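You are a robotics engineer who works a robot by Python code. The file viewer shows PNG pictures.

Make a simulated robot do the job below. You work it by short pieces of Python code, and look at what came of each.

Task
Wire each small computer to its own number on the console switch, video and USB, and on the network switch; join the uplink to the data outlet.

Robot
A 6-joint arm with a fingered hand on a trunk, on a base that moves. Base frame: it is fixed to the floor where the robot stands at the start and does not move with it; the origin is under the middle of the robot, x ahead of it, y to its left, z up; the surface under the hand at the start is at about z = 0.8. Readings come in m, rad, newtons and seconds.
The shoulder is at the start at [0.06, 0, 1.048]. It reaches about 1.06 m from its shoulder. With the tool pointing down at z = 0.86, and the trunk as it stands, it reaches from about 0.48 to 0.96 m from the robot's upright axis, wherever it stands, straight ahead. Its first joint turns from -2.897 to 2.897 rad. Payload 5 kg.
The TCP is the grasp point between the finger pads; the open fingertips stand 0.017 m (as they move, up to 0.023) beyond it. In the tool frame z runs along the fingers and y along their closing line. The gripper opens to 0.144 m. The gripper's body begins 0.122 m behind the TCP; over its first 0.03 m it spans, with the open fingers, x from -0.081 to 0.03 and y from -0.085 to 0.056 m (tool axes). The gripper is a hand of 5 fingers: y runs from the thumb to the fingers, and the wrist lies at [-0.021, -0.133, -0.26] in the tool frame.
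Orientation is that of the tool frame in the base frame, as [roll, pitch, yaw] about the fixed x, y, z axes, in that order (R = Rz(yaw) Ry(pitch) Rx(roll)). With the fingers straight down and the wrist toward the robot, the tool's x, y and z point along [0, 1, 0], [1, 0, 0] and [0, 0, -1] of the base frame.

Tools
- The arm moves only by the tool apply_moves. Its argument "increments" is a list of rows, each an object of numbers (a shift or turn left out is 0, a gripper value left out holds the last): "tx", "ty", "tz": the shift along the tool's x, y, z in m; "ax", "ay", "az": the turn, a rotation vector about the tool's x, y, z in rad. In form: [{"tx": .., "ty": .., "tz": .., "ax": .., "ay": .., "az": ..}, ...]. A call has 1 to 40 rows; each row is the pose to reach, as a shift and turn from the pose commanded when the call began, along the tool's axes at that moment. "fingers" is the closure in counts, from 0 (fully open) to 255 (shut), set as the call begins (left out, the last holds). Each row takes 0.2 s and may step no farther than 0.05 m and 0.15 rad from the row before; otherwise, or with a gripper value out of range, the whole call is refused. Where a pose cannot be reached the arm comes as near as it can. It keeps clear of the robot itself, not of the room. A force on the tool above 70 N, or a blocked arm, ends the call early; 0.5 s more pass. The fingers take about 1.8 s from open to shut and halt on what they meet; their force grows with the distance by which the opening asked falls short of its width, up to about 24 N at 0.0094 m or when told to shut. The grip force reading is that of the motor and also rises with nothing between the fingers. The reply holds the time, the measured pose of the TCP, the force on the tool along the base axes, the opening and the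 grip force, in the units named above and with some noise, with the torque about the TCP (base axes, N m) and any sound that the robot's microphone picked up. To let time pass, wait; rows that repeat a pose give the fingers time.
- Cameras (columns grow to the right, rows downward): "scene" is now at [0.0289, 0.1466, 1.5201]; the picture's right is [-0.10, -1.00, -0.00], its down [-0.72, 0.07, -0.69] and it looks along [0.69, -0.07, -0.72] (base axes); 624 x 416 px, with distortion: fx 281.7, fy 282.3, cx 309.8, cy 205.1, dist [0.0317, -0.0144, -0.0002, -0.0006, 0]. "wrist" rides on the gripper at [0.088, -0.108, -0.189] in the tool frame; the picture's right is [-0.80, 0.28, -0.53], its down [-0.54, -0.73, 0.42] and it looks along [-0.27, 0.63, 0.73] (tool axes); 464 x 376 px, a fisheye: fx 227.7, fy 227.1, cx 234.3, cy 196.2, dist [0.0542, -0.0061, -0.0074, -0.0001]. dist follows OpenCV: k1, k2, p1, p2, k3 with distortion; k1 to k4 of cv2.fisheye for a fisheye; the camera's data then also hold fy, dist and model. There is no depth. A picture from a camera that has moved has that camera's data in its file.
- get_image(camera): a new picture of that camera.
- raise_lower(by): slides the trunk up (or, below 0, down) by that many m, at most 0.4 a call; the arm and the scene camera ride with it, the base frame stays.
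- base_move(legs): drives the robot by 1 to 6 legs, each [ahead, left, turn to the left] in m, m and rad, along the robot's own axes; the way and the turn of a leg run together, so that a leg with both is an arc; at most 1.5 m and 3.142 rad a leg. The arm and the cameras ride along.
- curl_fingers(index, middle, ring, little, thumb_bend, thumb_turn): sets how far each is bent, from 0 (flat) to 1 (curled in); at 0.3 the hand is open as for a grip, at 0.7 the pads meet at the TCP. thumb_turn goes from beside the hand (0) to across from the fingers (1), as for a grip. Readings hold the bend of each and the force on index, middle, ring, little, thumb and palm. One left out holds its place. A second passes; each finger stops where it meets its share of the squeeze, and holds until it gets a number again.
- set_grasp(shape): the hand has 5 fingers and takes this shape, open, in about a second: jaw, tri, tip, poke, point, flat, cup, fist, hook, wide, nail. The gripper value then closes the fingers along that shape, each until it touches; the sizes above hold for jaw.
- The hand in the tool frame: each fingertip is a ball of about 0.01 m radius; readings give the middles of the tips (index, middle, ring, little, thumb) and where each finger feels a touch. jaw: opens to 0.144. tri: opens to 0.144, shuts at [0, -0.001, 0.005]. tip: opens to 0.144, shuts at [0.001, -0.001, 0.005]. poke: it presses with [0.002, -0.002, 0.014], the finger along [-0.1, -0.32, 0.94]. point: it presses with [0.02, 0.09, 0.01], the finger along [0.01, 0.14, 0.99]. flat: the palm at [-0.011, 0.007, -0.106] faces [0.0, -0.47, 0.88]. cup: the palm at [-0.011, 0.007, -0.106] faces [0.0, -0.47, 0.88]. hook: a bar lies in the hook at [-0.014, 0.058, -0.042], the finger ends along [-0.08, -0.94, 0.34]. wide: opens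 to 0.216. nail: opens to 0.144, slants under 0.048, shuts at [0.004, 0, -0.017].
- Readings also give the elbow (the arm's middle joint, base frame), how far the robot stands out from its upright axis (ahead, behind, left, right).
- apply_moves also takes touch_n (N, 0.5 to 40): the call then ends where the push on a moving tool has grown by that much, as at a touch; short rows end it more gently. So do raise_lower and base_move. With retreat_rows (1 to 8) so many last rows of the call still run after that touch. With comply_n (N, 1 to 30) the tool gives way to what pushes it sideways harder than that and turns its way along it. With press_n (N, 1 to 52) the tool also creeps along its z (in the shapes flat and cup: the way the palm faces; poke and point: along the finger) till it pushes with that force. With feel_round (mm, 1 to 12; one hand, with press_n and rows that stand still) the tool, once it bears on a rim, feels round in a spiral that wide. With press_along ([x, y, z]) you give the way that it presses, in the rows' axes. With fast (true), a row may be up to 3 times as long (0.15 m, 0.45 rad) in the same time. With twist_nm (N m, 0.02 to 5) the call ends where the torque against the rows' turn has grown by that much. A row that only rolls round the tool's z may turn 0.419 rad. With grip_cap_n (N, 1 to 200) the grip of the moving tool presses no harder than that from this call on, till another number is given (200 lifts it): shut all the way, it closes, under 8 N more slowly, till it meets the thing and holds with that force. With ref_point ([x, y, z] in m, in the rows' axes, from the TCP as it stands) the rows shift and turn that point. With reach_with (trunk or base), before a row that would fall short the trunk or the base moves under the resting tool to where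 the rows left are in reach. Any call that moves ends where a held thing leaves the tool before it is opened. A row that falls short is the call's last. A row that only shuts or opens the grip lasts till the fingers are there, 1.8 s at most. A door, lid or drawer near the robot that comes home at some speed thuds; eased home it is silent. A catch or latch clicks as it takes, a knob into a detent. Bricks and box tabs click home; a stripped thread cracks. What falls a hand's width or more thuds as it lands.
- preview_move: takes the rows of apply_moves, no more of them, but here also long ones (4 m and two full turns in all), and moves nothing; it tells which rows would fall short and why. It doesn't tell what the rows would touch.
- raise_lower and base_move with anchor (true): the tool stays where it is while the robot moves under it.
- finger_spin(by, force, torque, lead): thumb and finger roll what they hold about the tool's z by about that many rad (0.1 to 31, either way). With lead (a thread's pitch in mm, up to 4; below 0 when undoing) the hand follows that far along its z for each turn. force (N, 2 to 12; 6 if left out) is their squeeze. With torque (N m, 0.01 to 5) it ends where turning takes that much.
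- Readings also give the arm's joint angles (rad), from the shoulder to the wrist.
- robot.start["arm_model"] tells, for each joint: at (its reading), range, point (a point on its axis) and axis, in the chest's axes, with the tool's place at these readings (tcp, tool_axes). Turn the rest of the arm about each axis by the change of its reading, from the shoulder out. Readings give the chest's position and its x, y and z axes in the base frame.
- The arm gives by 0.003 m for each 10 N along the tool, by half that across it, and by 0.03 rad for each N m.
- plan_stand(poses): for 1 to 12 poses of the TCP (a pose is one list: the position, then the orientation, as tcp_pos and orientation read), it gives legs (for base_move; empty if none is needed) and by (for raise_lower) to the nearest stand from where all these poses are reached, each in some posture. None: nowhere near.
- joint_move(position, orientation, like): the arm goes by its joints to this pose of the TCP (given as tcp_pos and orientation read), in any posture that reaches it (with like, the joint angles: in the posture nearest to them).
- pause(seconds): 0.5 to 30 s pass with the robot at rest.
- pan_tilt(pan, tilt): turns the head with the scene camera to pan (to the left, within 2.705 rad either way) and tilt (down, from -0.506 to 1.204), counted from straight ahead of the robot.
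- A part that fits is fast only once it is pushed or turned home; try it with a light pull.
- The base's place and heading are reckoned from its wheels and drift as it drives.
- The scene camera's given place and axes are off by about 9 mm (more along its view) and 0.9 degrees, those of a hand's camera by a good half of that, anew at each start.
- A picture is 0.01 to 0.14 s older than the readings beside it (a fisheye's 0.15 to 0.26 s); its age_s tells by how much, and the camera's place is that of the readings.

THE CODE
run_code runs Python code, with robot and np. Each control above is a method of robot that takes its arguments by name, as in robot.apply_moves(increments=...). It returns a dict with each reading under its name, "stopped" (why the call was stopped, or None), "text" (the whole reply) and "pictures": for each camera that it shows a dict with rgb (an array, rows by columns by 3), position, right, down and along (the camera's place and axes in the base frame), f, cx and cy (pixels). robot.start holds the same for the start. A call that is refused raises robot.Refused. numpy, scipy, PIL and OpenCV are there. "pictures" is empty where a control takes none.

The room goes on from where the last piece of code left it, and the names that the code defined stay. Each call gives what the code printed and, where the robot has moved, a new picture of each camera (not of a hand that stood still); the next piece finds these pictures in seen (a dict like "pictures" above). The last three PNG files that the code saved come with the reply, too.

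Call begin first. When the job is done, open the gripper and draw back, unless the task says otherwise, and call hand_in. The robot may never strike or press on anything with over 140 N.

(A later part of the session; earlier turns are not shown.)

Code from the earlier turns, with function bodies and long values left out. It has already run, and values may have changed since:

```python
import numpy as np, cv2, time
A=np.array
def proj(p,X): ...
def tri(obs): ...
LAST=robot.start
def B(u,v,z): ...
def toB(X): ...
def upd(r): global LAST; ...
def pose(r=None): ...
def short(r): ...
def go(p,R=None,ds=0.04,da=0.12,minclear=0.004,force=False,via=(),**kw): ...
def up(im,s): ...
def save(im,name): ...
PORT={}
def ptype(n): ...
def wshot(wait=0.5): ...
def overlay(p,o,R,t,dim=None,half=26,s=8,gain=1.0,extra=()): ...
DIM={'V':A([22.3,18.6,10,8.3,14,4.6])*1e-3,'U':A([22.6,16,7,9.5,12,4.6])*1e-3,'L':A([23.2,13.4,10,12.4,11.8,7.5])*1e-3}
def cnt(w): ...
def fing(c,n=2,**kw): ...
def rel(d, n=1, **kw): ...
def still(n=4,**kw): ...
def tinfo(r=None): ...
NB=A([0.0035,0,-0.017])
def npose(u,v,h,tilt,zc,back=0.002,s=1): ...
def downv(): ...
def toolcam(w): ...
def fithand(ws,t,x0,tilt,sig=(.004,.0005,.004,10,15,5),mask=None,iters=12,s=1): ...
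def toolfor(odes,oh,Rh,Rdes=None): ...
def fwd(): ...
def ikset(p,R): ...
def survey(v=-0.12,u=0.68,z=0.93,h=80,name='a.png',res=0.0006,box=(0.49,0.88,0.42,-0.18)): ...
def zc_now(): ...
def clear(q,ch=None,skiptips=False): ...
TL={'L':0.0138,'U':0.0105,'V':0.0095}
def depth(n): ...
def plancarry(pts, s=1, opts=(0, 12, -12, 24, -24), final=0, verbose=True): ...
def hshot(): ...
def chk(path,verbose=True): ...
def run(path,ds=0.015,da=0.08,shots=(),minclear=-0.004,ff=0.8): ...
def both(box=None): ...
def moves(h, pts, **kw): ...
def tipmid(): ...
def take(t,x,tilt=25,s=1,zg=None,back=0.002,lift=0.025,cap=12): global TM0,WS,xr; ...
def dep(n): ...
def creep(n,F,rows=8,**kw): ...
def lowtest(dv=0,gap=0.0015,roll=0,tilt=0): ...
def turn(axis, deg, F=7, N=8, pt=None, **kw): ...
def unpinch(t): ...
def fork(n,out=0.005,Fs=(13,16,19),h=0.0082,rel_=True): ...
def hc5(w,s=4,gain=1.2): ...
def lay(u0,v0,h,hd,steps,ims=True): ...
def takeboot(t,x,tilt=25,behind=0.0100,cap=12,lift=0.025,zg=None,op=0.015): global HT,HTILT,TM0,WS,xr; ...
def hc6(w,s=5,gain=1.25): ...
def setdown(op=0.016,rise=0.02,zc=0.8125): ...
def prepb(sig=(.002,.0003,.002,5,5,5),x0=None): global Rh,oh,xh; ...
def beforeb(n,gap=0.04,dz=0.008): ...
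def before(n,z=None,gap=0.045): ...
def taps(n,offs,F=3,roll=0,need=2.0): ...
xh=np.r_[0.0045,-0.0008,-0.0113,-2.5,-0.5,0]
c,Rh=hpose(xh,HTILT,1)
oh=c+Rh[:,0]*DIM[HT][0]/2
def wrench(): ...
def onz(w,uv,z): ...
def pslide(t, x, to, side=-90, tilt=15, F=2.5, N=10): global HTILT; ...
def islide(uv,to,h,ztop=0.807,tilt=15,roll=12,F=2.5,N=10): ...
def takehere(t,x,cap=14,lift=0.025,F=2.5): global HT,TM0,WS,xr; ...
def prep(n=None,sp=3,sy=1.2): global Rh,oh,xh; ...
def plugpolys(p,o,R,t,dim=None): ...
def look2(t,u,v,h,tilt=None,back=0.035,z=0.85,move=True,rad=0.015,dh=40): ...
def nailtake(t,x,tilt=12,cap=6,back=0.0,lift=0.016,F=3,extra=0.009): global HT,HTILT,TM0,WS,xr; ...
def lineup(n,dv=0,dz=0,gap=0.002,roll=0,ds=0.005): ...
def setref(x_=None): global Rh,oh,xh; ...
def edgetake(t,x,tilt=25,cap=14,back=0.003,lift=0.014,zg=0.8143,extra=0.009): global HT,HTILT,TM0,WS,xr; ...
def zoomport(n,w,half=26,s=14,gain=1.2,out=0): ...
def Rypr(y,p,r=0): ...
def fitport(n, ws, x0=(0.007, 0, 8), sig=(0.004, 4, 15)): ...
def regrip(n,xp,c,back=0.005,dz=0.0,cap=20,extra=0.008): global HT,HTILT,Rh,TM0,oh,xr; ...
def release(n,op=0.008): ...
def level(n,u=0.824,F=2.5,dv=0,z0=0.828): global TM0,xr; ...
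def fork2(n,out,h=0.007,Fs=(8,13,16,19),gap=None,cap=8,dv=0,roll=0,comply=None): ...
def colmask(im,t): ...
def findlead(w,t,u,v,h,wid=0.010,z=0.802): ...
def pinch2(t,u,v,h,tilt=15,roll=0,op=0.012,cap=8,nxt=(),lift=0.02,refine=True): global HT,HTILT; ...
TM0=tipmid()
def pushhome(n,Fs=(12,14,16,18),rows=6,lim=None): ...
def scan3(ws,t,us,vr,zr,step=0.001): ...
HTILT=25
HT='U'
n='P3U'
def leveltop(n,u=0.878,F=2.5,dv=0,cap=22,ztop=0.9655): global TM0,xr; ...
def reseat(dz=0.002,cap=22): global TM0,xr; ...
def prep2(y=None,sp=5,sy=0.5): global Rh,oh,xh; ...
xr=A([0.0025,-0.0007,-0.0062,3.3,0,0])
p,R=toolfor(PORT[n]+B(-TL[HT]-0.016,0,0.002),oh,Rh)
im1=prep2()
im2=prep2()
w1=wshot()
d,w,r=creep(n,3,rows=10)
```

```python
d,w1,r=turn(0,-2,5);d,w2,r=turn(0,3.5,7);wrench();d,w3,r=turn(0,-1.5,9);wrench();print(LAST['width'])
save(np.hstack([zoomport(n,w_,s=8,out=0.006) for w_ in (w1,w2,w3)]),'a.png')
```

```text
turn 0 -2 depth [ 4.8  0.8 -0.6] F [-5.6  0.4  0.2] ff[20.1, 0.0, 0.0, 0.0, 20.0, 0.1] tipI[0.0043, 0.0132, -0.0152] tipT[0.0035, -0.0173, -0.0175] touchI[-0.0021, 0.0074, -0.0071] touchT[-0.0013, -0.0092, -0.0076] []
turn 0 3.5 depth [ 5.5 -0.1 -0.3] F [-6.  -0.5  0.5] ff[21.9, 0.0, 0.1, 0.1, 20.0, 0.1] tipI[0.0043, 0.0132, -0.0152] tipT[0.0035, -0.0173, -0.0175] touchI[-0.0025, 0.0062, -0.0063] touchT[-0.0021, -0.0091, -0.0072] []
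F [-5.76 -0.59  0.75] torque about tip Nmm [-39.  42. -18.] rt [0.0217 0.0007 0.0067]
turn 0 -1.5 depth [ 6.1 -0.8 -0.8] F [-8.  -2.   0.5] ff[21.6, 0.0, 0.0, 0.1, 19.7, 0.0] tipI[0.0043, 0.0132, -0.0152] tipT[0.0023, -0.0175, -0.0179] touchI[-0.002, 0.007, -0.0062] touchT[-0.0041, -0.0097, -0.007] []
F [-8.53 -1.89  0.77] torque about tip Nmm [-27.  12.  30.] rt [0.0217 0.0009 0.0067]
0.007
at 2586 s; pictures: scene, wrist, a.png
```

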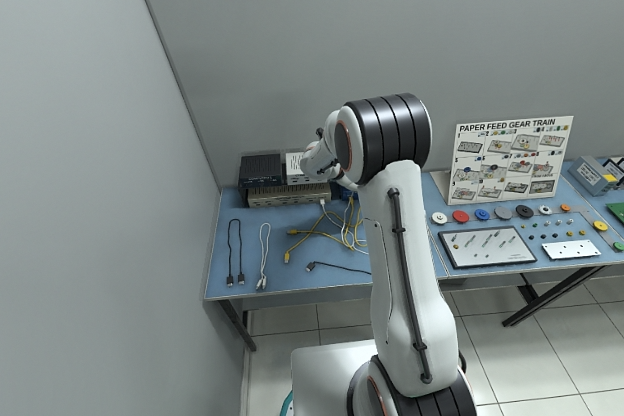

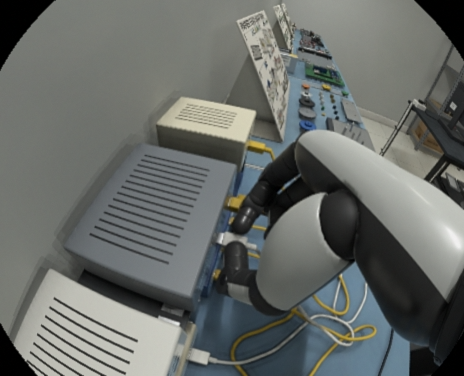

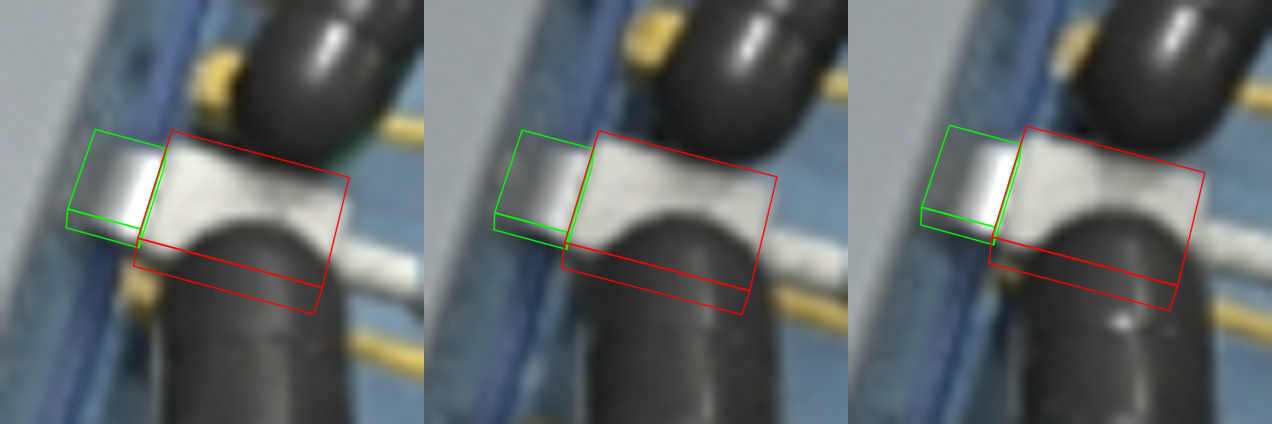

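```python
def letoff(n,back=0.026):
    t=ptype(n);still(5,press_n=2,press_along=fwd());r=still(4);F=toB(A(r['mean force']));print('F',np.round(F,1))
    rel([0,np.clip(F[1]*0.0003,-0.001,0.001),np.clip(F[2]*0.0003,-0.001,0.001)])
    moves(0,[(0,0,0),(0,-0.0005,0.0005),(0,-0.001,0.001),(0,-0.001,0.002),(0,-0.001,0.003)],fingers=cnt(DIM[t][1]-0.001),grip_cap_n=200);print(short(LAST),tinfo())
    rel([-0.001,0,0.003],n=1);rel([-back,0,0.0],n=4);w=wshot(0.3);return fitport(n,[w],x0=(0.007,0,4))
xp,c,im=letoff(n);save(im,'a.png')
```

```text
F [-3.8  0.4 -0.3]
B[0.8467 0.1078 0.9281] F[-0.2  0.3  0.3] w0.0152 ff0.1 st=None  ff[0.1, 0.0, 0.0, 0.0, 0.1, 0.0] tipI[0.0041, 0.0193, -0.0146] tipT[0.004, -0.0191, -0.0178] touchINone touchTNone
out 5.2 yaw 3.6 pitch 7.6 [0.1 0.6 1.1] centre [0.8462 0.106  0.9293]
at 2593 s; pictures: scene, wrist, a.png
```

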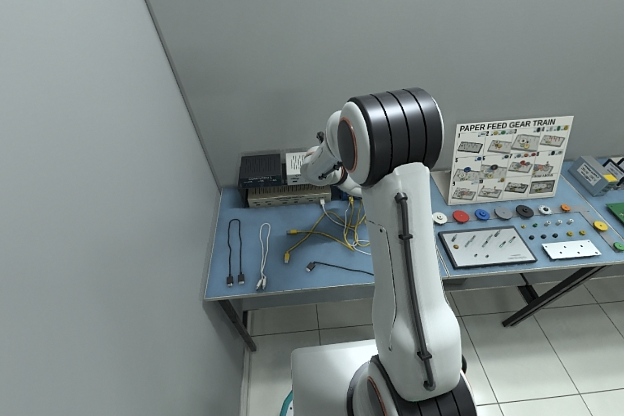

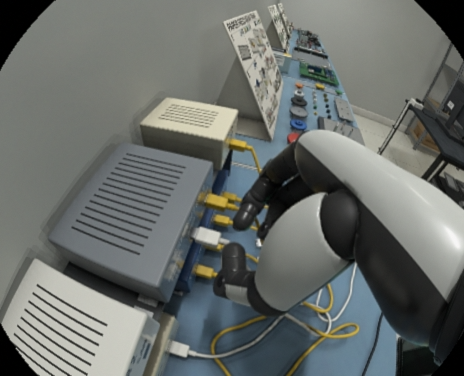

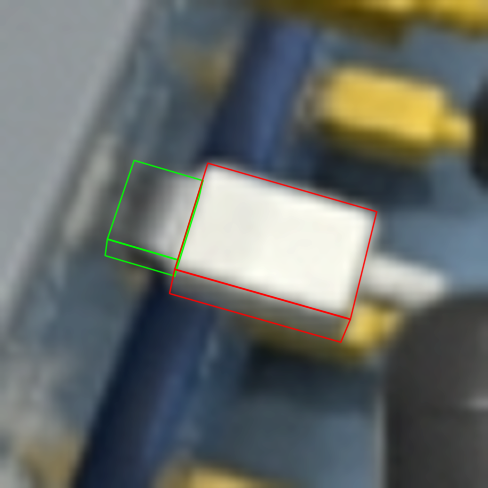

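```python
def stereo(n,x0=(0.006,0,4),z=None):
    b=toB(PORT[n]);w1=wshot(0.3);p0,R0=pose();z=z or b[2]+0.05
    rel([0,0,z-zc_now()],n=3);p1=pose()[0];go(*npose(0.80,b[1]-0.085,0,HTILT,z,back=0));w2=wshot()
    xp,c,im=fitport(n,[w1,w2],x0=x0);xq,c,im1=fitport(n,[w2,w1],x0=xp);go(p1,R0);return xp,c,np.hstack([im1,im])
xp,c,im=stereo(n);save(im,'a.png')
```

```text
out 6.1 yaw -1.6 pitch -2.0 [0.1 0.2 0.4] centre [0.8452 0.1077 0.9324]
out 6.1 yaw -1.7 pitch -2.2 [0.1 0.2 0.4] centre [0.8452 0.1077 0.9325]
at 2598 s; pictures: scene, wrist, a.png
```

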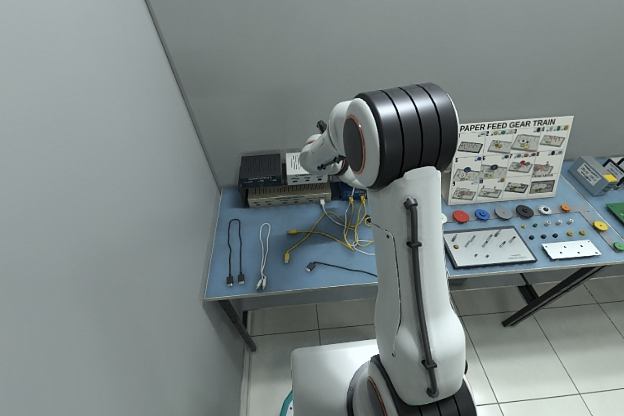

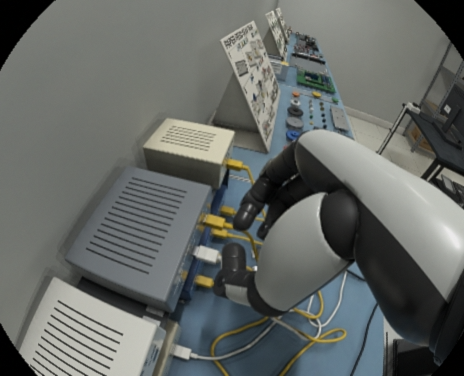

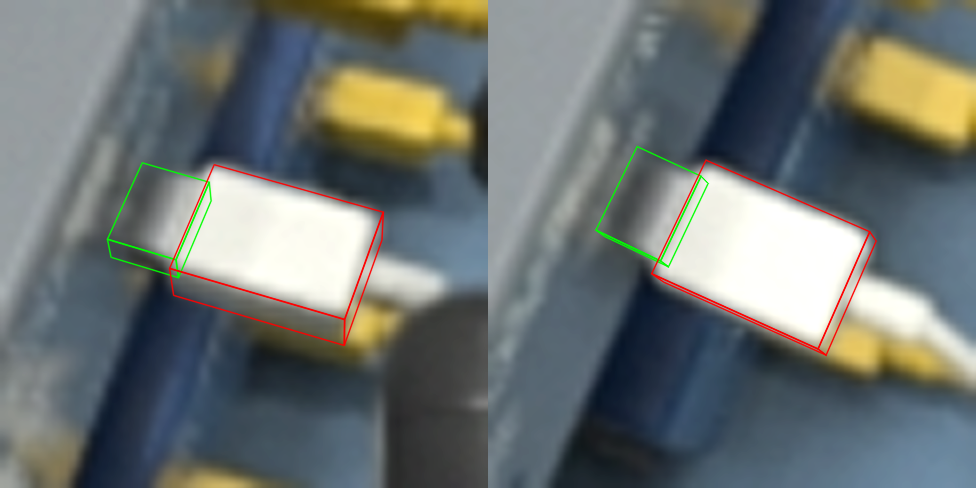

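```python
rel([-0.012,0,0],n=2);fing(cnt(0.014),n=3);got,im=fork2(n,0.0062,h=0.0058,dv=0.0008,roll=-2,Fs=(5,10,14,17,20),cap=10);print(got);save(im,'a.png')
```

```text
boot B[0.8242 0.1062 0.9184] F[-2.8 -0.3  0.1] w0.0000 ff9.8 st=None  ff[9.8, 0.2, 0.1, 0.0, 8.9, 0.1] tipI[0.0045, 0.0078, -0.0145] tipT[0.0033, -0.0107, -0.0172] touchI[0.0052, 0.002, -0.0082] touchT[0.004, -0.0037, -0.0065]
5 ball-rear -19.0 dz 3.2 [-4.  -0.3  0.2] ff[11.1, 0.1, 0.0, 0.0, 9.5, 0.0] tipI[0.0045, 0.0078, -0.0145] tipT[0.0033, -0.0107, -0.0172] touchI[0.0053, 0.0018, -0.0087] touchT[0.0041, -0.0042, -0.0075] []
10 ball-rear -17.0 dz 2.9 [-7.4 -0.1 -0.1] ff[13.5, 0.1, 0.1, 0.0, 10.3, 0.0] tipI[0.0045, 0.0078, -0.0145] tipT[0.001, -0.0109, -0.0181] touchI[0.0046, 0.0023, -0.0074] touchT[0.003, -0.0037, -0.0085] []
14 ball-rear -16.5 dz 3.3 [-12.   -0.9   0.4] ff[17.8, 0.0, 0.1, 0.0, 10.4, 0.0] tipI[0.0049, 0.0091, -0.0158] tipT[0.001, -0.0109, -0.0181] touchI[0.0051, 0.004, -0.0076] touchT[0.0018, -0.004, -0.0079] []
17 ball-rear -12.0 dz 5.6 [-13.5  -0.8   0.5] ff[19.4, 0.0, 0.0, 0.0, 11.1, 0.0] tipI[0.0049, 0.0091, -0.0158] tipT[0.001, -0.0109, -0.0181] touchI[0.0063, 0.004, -0.0089] touchT[0.0013, -0.0041, -0.0084] ['heard: snap']
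ball-rear -12.1 []
out 1.5 yaw 0.1 pitch 2.4 [0.2 0.9 1.5] centre [0.8498 0.1071 0.9311]
True
at 2619 s; pictures: scene, wrist, a.png
```

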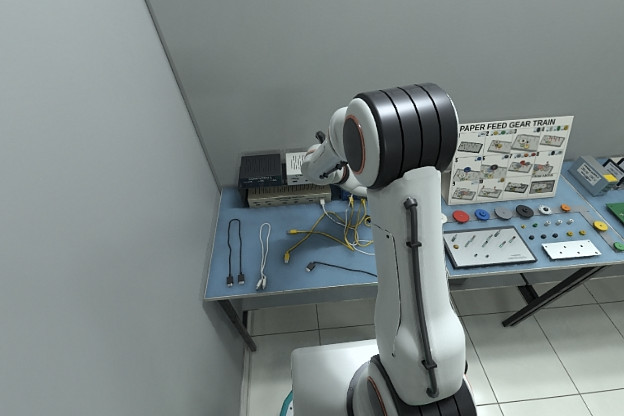

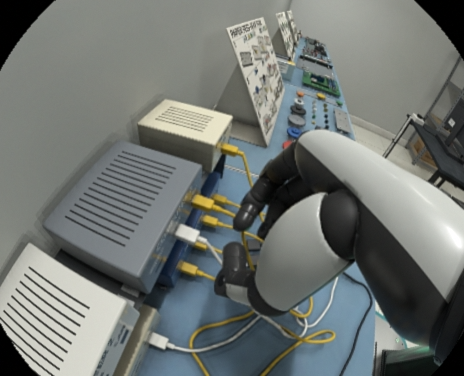

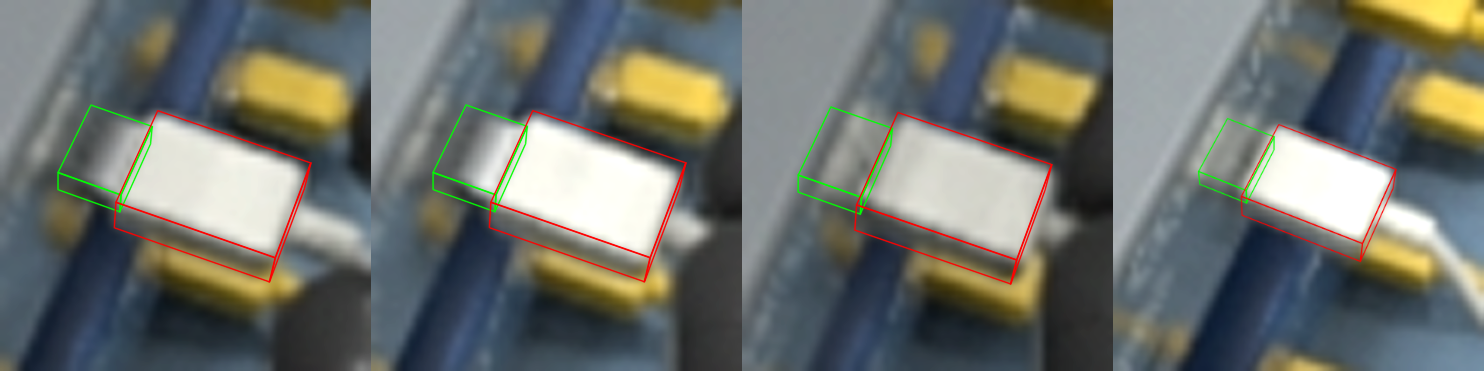

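```python
rel([-0.03,0.02,0.04],n=3);HTILT=25
w1=survey(v=0.02,u=0.66,z=0.97,h=70,box=(0.49,0.88,0.52,-0.18),res=0.0005);h_=hshot()
```

```text
jmove B[0.6596 0.0198 0.953 ] F[-0.3  0.3 -0.1] w0.0144 ff0.1 st=None  [0.529, 0.175, 0.0, 2.34, 1.48, 0.351, -1.63]
at 2624 s; pictures: scene, wrist, a.png
```

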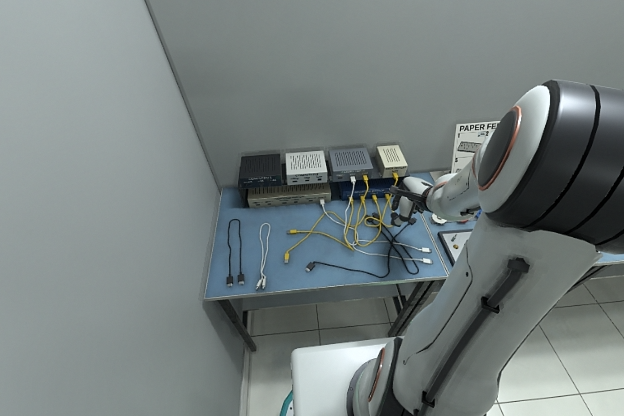

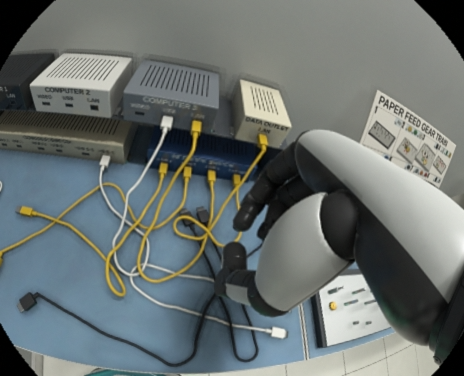

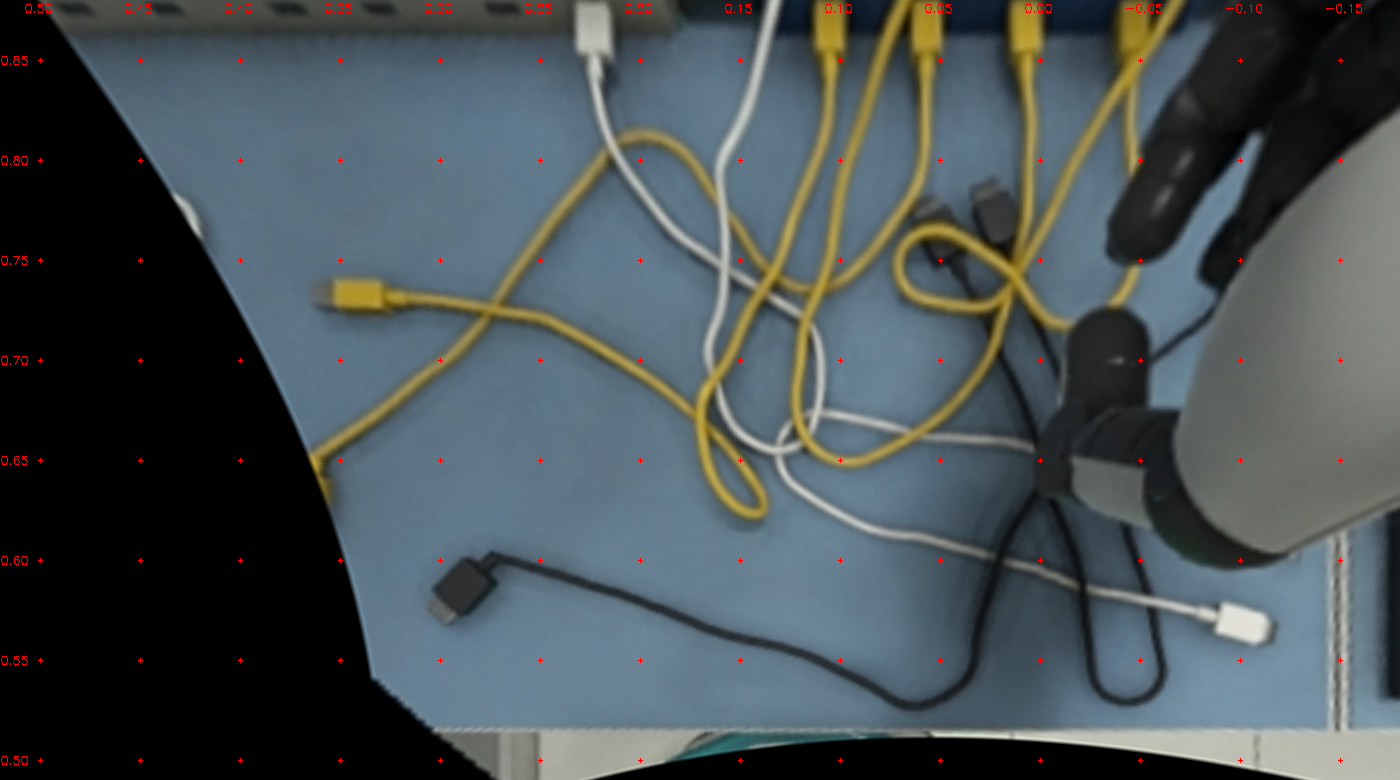

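```python
HTILT=25
for h in (140,):
    for z in (0.815,0.85):
        p,R=npose(0.587,0.289,h,25,z);print(h,z,[(np.round(q,2).tolist(),round(clear(q)[0],3)) for q in ikset(p,R)])
x,im0,w=look2('V',0.587,0.289,138,tilt=25);save(im0,'a.png')
```

```text
140 0.815 [([0.16, 0.73, 0.0, 2.11, -1.59, -0.93, 1.34], 0.004), ([0.16, 0.73, 0.0, 2.11, 1.06, 0.93, -2.3], 0.004)]
140 0.85 [([0.16, 0.63, 0.0, 2.14, -1.64, -0.95, 1.43], 0.039), ([0.16, 0.63, 0.0, 2.14, 0.99, 0.95, -2.22], 0.039)]
jmove B[0.6109 0.2681 0.8931] F[ 0.  -0.8  1.1] w0.0307 ff0.1 st=None  [0.206, 0.508, 0.0, 2.112, -1.749, -1.028, 1.637]
plug [  0.5861   0.2864 136.9242] coarse [  0.586   0.286 134.   ] 0.88
at 2631 s; pictures: scene, wrist, a.png
```

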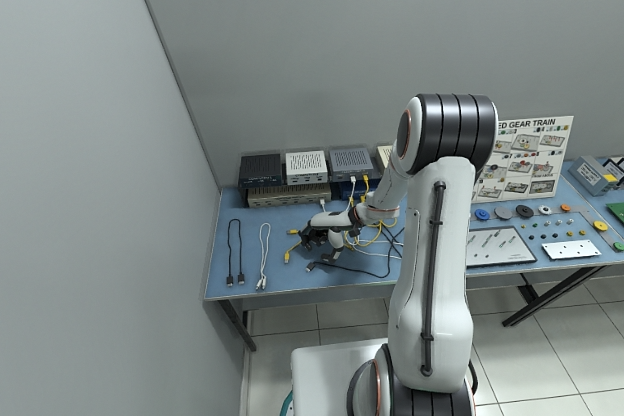

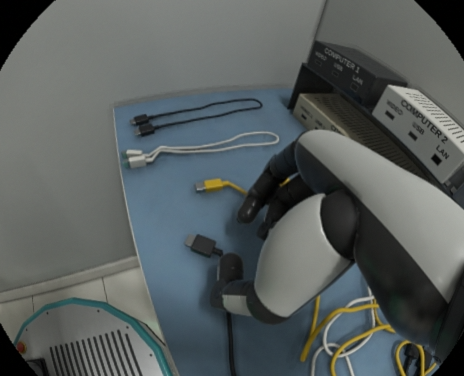

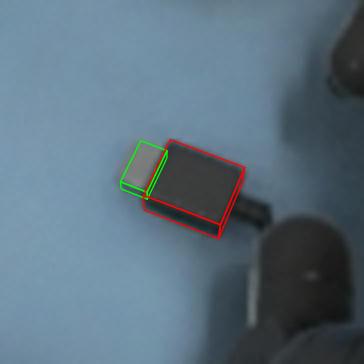

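```python
n='K3V';im=edgetake('V',x,back=0.004,zg=0.8168,lift=0.02,cap=18);save(np.clip(im*1.4,0,255).astype(np.uint8),'a.png')
path=plancarry([(0.60,0.25,0.92,120),(0.62,0.20,1.05,100),(0.63,0.17,1.20,90),(0.63,0.16,1.30,80),(0.63,0.17,1.37,70)],final=1)
if path: print(chk(path))
```

```text
down zc 0.8136 ff[0.0, 0.0, 0.0, 0.0, 0.0, 0.1] tipI[0.0028, 0.0237, -0.0161] tipT[0.0032, -0.0253, -0.0181] touchINone touchTNone
zc 0.8171
shut zc 0.8174 B[0.5886 0.2867 0.8005] F[-0.2 -0.1  1.4] w0.0108 ff7.8 st=None  ff[8.2, 0.0, 0.0, 0.0, 7.8, 0.1] tipI[0.0039, 0.0149, -0.0151] tipT[0.0036, -0.0194, -0.0174] touchI[-0.0017, 0.0078, -0.0073] touchT[-0.0017, -0.0112, -0.007]
up B[0.5876 0.2881 0.8233] F[0.  1.  0.1] w0.0107 ff8.6 st=None  ff[7.6, 0.0, 0.0, 0.0, 7.6, 0.1] tipI[0.0039, 0.0149, -0.0151] tipT[0.0036, -0.0194, -0.0174] touchI[-0.0015, 0.0081, -0.0074] touchT[-0.0024, -0.0118, -0.0058]
flatref [ 0.0028 -0.0031 -0.0039 -3.2805 -0.2389  0.0615]
plan 1.36 [ 0.53 -0.55  0.    2.25 -1.66 -1.01  2.86]
True [ 0.53 -0.55  0.    2.25 -1.66 -1.01  2.86] (0.0840057258246383, 'table', 1) 0.13 would fall short: row 22, 23, 24 (row 22: the arm would meet the robot's body; short by 0.004 m and 0.017 rad; the last pose is in reach with the trunk moved by -0.25 m; with reach_with the robot look
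False
at 2644 s; pictures: scene, wrist, a.png
```

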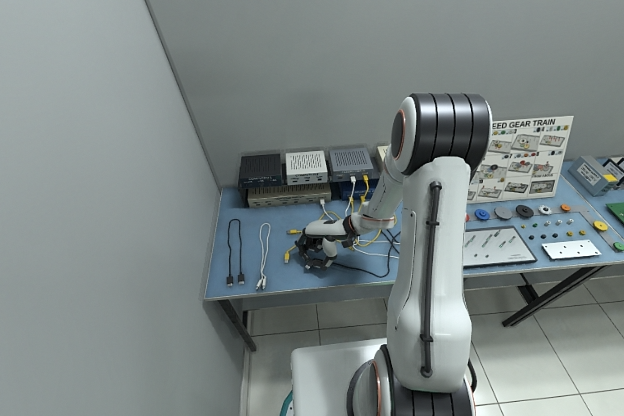

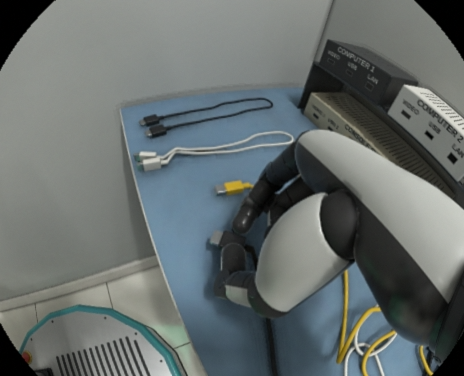

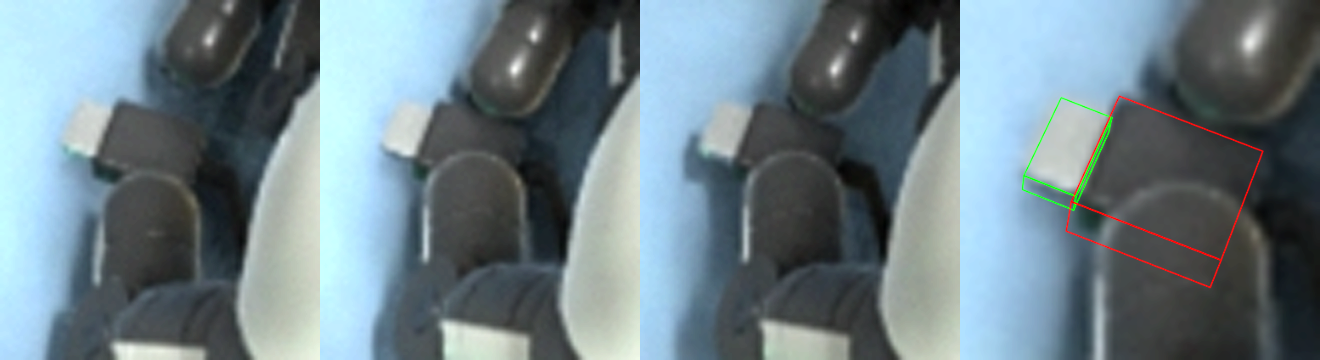

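```python
cands=[]
for hh,uu,vv in [(45,0.64,0.24),(20,0.64,0.24),(100,0.63,0.24),(130,0.61,0.24),(70,0.66,0.25)]:
    path=plancarry([(0.60,0.26,0.92,(137*3+hh)/4),(0.62,0.24,1.05,(137+hh)/2),(uu,vv,1.20,(137+3*hh)/4),(uu,vv,1.30,hh),(uu,vv,1.365,hh)],final=1,verbose=False)
    ok=path and chk(path,verbose=False);print(hh,uu,vv,bool(path),ok)
    if ok: cands.append((hh,uu,vv,path))
```

```text
no way at 3
45 0.64 0.24 False None
no way at 2
20 0.64 0.24 False None
100 0.63 0.24 True True
130 0.61 0.24 True True
70 0.66 0.25 True True
at 2644 s; pictures: scene, wrist
```

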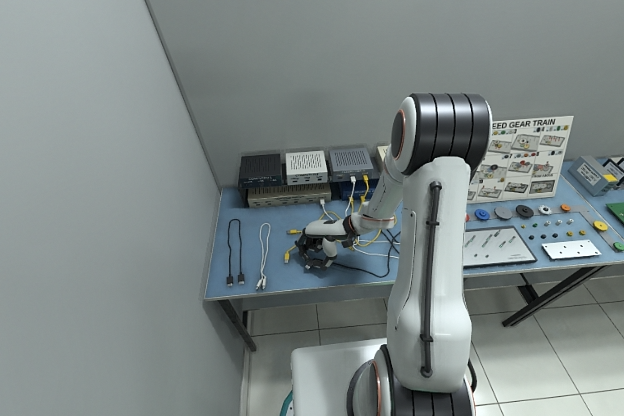

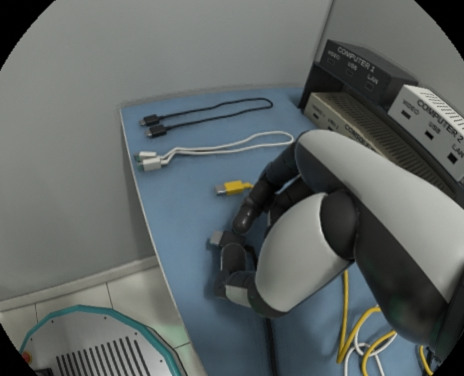

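```python
for pts in ([(0.61,0.22,0.92,125),(0.66,0.12,1.05,110),(0.71,0.02,1.20,100),(0.72,-0.02,1.32,100),(0.71,-0.01,1.40,100),(0.66,0.10,1.40,100),(0.63,0.24,1.39,100)],
            [(0.61,0.22,0.92,125),(0.66,0.12,1.05,120),(0.70,0.04,1.20,120),(0.70,0.02,1.32,120),(0.69,0.04,1.40,120),(0.65,0.12,1.40,115),(0.63,0.24,1.39,110)]):
    path=plancarry(pts,final=1);ok=path and chk(path);print(ok)
    if ok: break
```

```text
plan 1.19 [ 0.29 -0.41  0.    1.95 -1.97 -1.19  2.87]
True [ 0.29 -0.41  0.    1.95 -1.97 -1.19  2.87] (0.07734156412061358, 'table', 1) 0.12 every row is in reach

True
at 2644 s; pictures: scene, wrist
```

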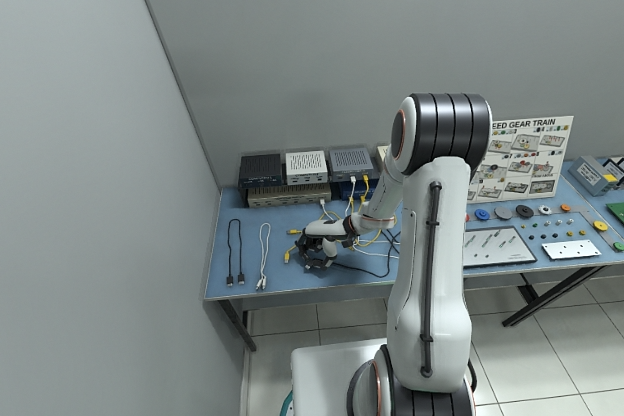

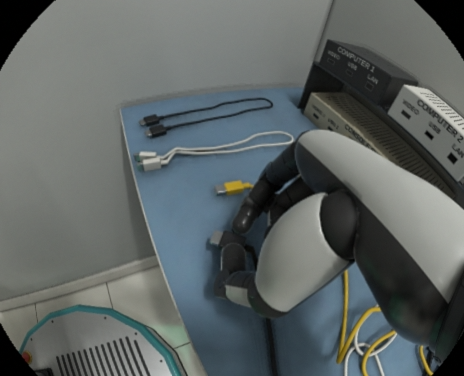

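```python
run(path[:5],ds=0.012,da=0.06,shots=(2,4))
```

```text
0 B[0.6074 0.2229 0.9015] F[ 0.2 -0.3 -0.2] w0.0106 ff12.2 st=None  11.1 []
1 B[0.6571 0.1233 1.0343] F[ 0.6  0.3 -0.9] w0.0103 ff14.4 st=None  12.6 []
2 B[0.7083 0.0241 1.1838] F[ 0.6  0.4 -0.4] w0.0103 ff14.7 st=None  12.5 []
3 B[ 0.7193 -0.0171  1.3017] F[-0.9  0.6  1.1] w0.0109 ff14.4 st=None  12.6 []
4 B[ 0.7075 -0.0079  1.3836] F[-0.9 -0.  -0.4] w0.0109 ff15.6 st=None  13.3 []
at 2659 s; pictures: scene, wrist, a.png
```

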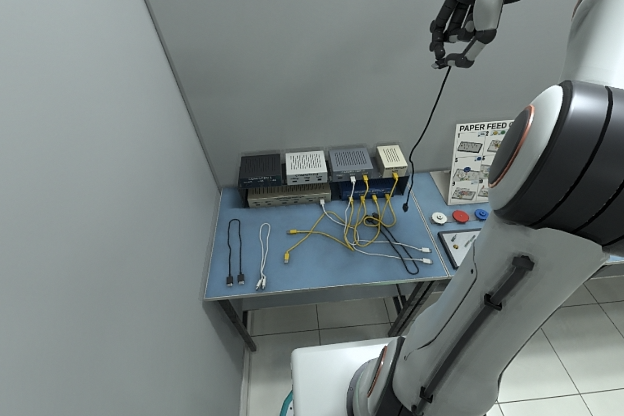

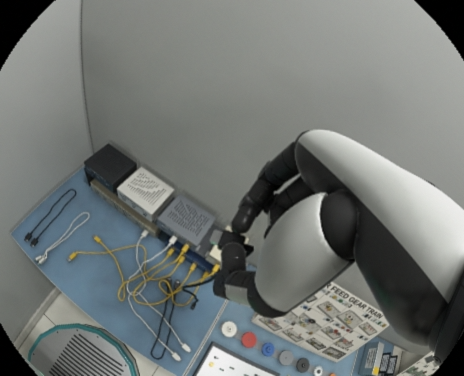

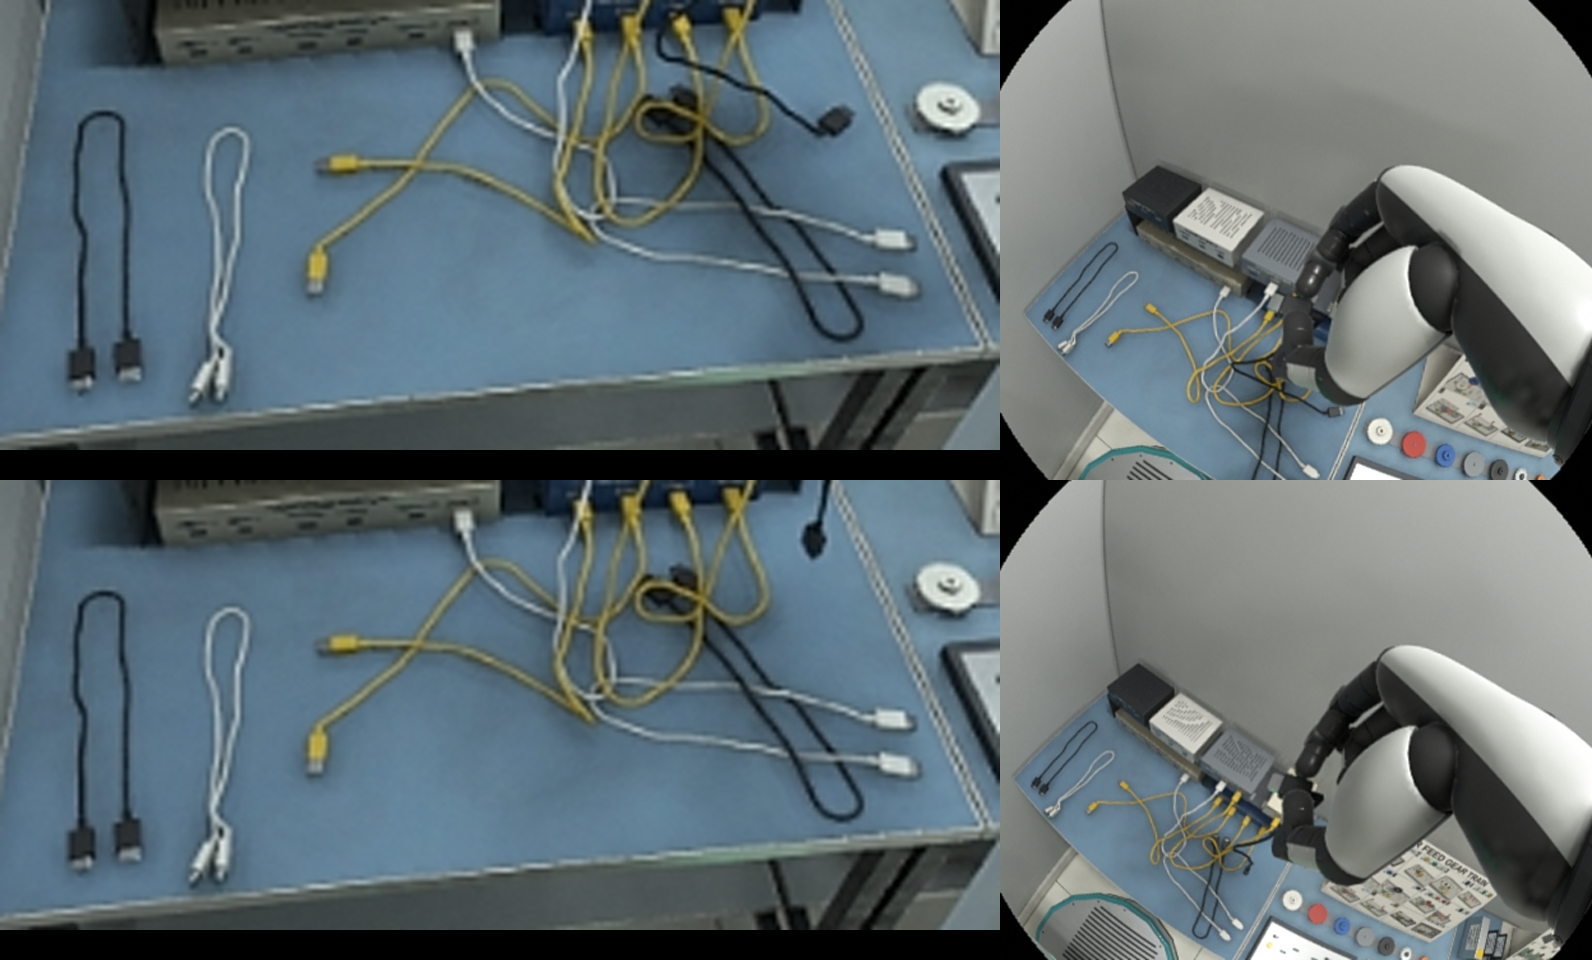

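```python
run(path[5:],ds=0.008,da=0.06);upd(robot.pause(seconds=6));w=wshot();h_=hshot()
X0=B(0.635,0.215,0.87);c1=proj(w,X0[None])[0].astype(int);c2=proj(h_,X0[None])[0].astype(int);print(c1,c2)
save(np.hstack([np.clip(up(w['rgb'][c1[1]-25:c1[1]+25,c1[0]-25:c1[0]+25],14)*1.3,0,255).astype(np.uint8),np.clip(up(h_['rgb'][c2[1]-25:c2[1]+25,c2[0]-25:c2[0]+25],14)*1.3,0,255).astype(np.uint8)]),'b.png')
```

```text
0 B[0.665  0.1052 1.3825] F[-1.   0.7 -1.1] w0.0106 ff8.0 st=None  8.3 []
1 B[0.6335 0.2447 1.3751] F[-0.6  0.3 -0.3] w0.0106 ff11.2 st=None  10.9 []
[205 361] [330 240]
Traceback (most recent call last):
  File "code320", line 3, in <module>
    save(np.hstack([np.clip(up(w['rgb'][c1[1]-25:c1[1]+25,c1[0]-25:c1[0]+25],14)*1.3,0,255).astype(np.uint8),np.clip(up(h_['rgb'][c2[1]-25:c2[1]+25,c2[0]-25:c2[0]+25],14)*1.3,0,255).astype(np.uint8)]),'b.png')
         ~~~~~~~~~^^^^^^^^^^^^^^^^^^^^^^^^^^^^^^^^^^^^^^^^^^^^^^^^^^^^^^^^^^^^^^^^^^^^^^^^^^^^^^^^^^^^^^^^^^^^^^^^^^^^^^^^^^^^^^^^^^^^^^^^^^^^^^^^^^^^^^^^^^^^^^^^^^^^^^^^^^^^^^^^^^^^^^^^^^^^^^^^^^^^^^
ValueError: all the input array dimensions except for the concatenation axis must match exactly, but along dimension 0, the array at index 0 has size 560 and the array at index 1 has size 700
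at 2675 s; pictures: scene, wrist
```

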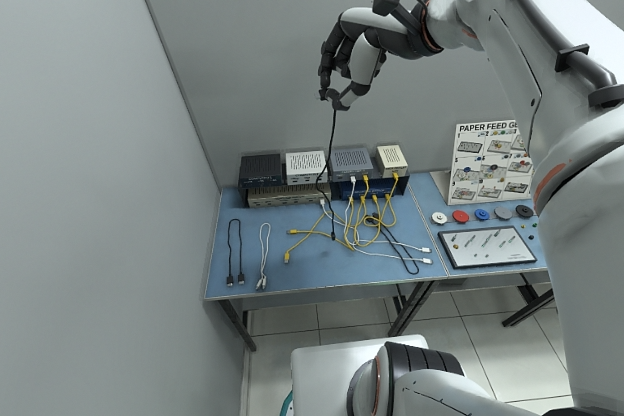

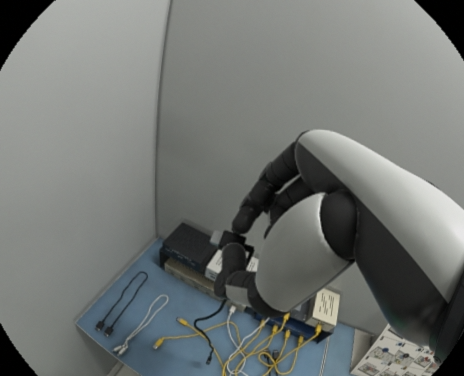

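```python
def crop2(items,half=20,s=16,gain=1.3):
    out=[]
    for im,c in items:
        P=np.pad(im['rgb'],((half,half),(half,half),(0,0)));a=np.clip(up(P[c[1]:c[1]+2*half,c[0]:c[0]+2*half],s)*gain,0,255).astype(np.uint8)
        for k in range(0,2*half,10):
            cv2.putText(a,str(c[0]-half+k),(k*s+s//2,12),0,0.4,(255,0,0));cv2.putText(a,str(c[1]-half+k),(0,k*s+s//2+4),0,0.4,(255,0,0))
            for j in range(0,2*half,10): cv2.circle(a,(k*s+s//2,j*s+s//2),1,(255,0,0),-1)
        out.append(a)
    return np.hstack(out)
save(crop2([(w,(210,355)),(h_,(333,236))]),'b.png')
```

```text
at 2675 s; pictures: b.png
```

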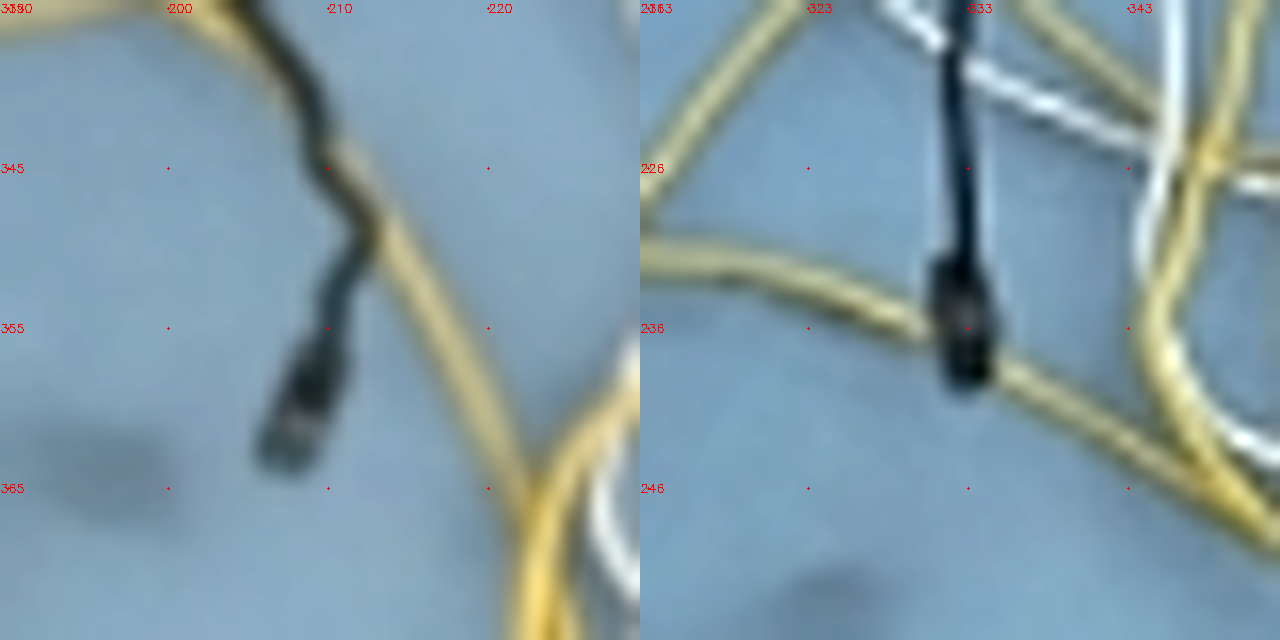

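```python
X,e=tri([(h_,A([332.6,235.5])),(w,A([208.5,360.]))]);b=toB(X);hb=toB(pose()[0]+pose()[1]@NB);print(b,e,hb)
tipz=b[2]-0.0205;off=b[:2]-hb[:2];zt=hb[2]-(tipz-0.80);print(off,zt)
u0,v0=A([0.625,0.262])-off
pts=[(u0,v0,zt+0.02,100),(u0,v0-0.005,zt-0.002,100),(u0,v0-0.04,zt-0.012,100),(u0+0.005,v0-0.08,zt-0.035,100),(u0+0.01,v0-0.12,zt-0.075,100)]
path=plancarry(pts,final=1);print(chk(path))
```

```text
[0.6381 0.2089 0.8957] [0.09217972784278834, 0.13166585886319937] [0.6299 0.2399 1.3913]
[ 0.0082 -0.0311] 1.3160534282314185
plan 1.12 [ 0.41 -0.23  0.    2.06 -2.02 -1.23  2.74]
True [ 0.41 -0.23  0.    2.06 -2.02 -1.23  2.74] (0.33706813470525054, 'bwall', 0) 0.11 every row is in reach

True
at 2675 s; pictures: scene, wrist
```

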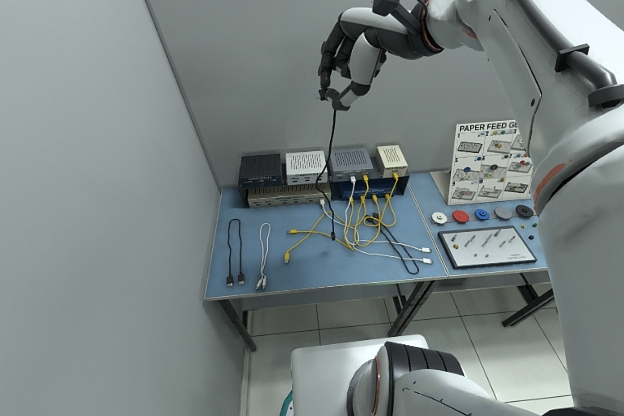

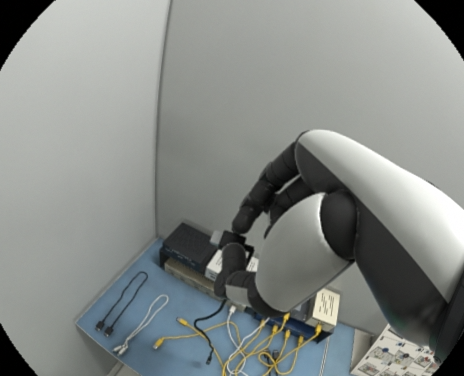

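```python
def laypath(path,X0,ds=0.005,wait=3):
    ims=[]
    for k,(p,R) in enumerate(path):
        go(p,R,ds=ds,minclear=-0.004)
        if k==0: upd(robot.pause(seconds=wait))
        h_=hshot();c=proj(h_,B(*X0)[None])[0].astype(int);ims.append(crop2([(h_,c)],half=20,s=8))
    print(LAST['width'],tinfo());return np.hstack(ims)
save(laypath(path,(0.625,0.24,0.81)),'a.png')
```

```text
0.0107 ff[8.4, 0.0, 0.0, 0.1, 8.2, 0.1] tipI[0.0044, 0.0151, -0.0148] tipT[0.0019, -0.0201, -0.0159] touchI[-0.0019, 0.0079, -0.0067] touchT[-0.0034, -0.0115, -0.0062]
at 2691 s; pictures: scene, wrist, a.png
```

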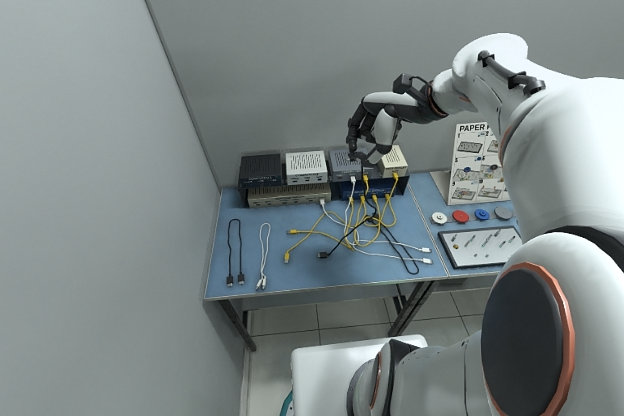

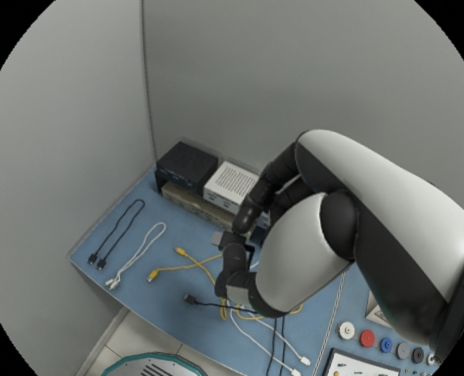

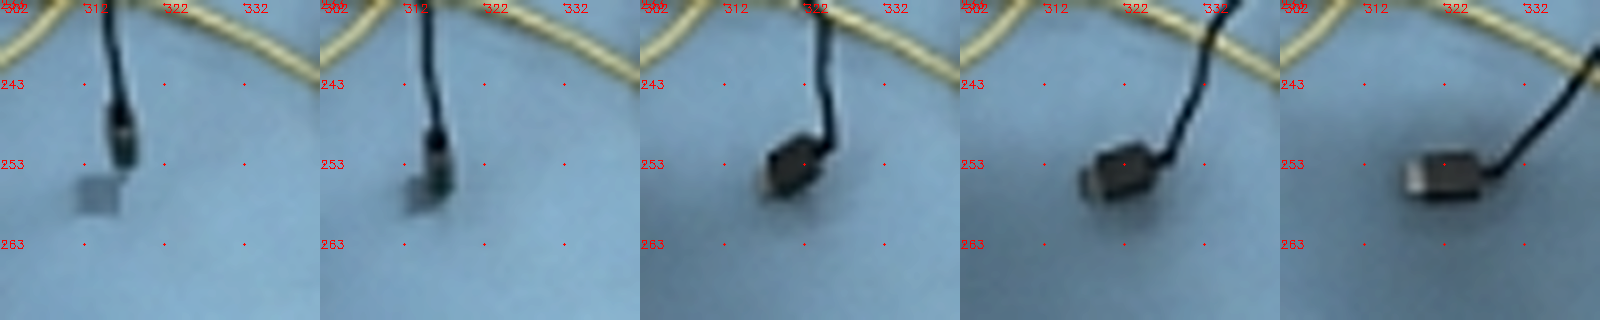

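```python
path=plancarry([(0.63,0.13,1.15,90),(0.67,0.13,1.06,60),(0.72,0.20,0.96,30),(0.77,0.262,0.885,5),(0.795,0.285,0.85,0)])
if chk(path): run(path,ds=0.012,da=0.06,shots=(2,4))
```

```text
plan 0.81 [-0.46  0.83  0.    1.72 -1.35  1.07  2.72]
True [-0.46  0.83  0.    1.72 -1.35  1.07  2.72] (0.062317512227139125, 'rack', 1) 0.52 every row is in reach

0 B[0.6309 0.1349 1.135 ] F[1.1 0.4 0.6] w0.0108 ff7.9 st=None  7.1 []
1 B[0.6703 0.1323 1.0417] F[ 0.3  0.2 -0.8] w0.0105 ff8.5 st=None  14.6 []
Traceback (most recent call last):
  File "code324", line 2, in <module>
    if chk(path): run(path,ds=0.012,da=0.06,shots=(2,4))
                  ~~~^^^^^^^^^^^^^^^^^^^^^^^^^^^^^^^^^^^
  File "code128", line 4, in run
    r=go(p,R,ds=ds,da=da,minclear=minclear);print(k,short(r),r['finger forces'][0],snd(r))
  File "code7", line 56, in go
    if not force and (not ok or w[0]<minclear or mj>0.8): raise RuntimeError('path %s %s %.2f'%(ok,w,mj))
                                                          ^^^^^^^^^^^^^^^^^^^^^^^^^^^^^^^^^^^^^^^^^^^^^^^
RuntimeError: path True (0.12179264633327656, 'rack', 0) 0.86
at 2696 s; pictures: scene, wrist
```

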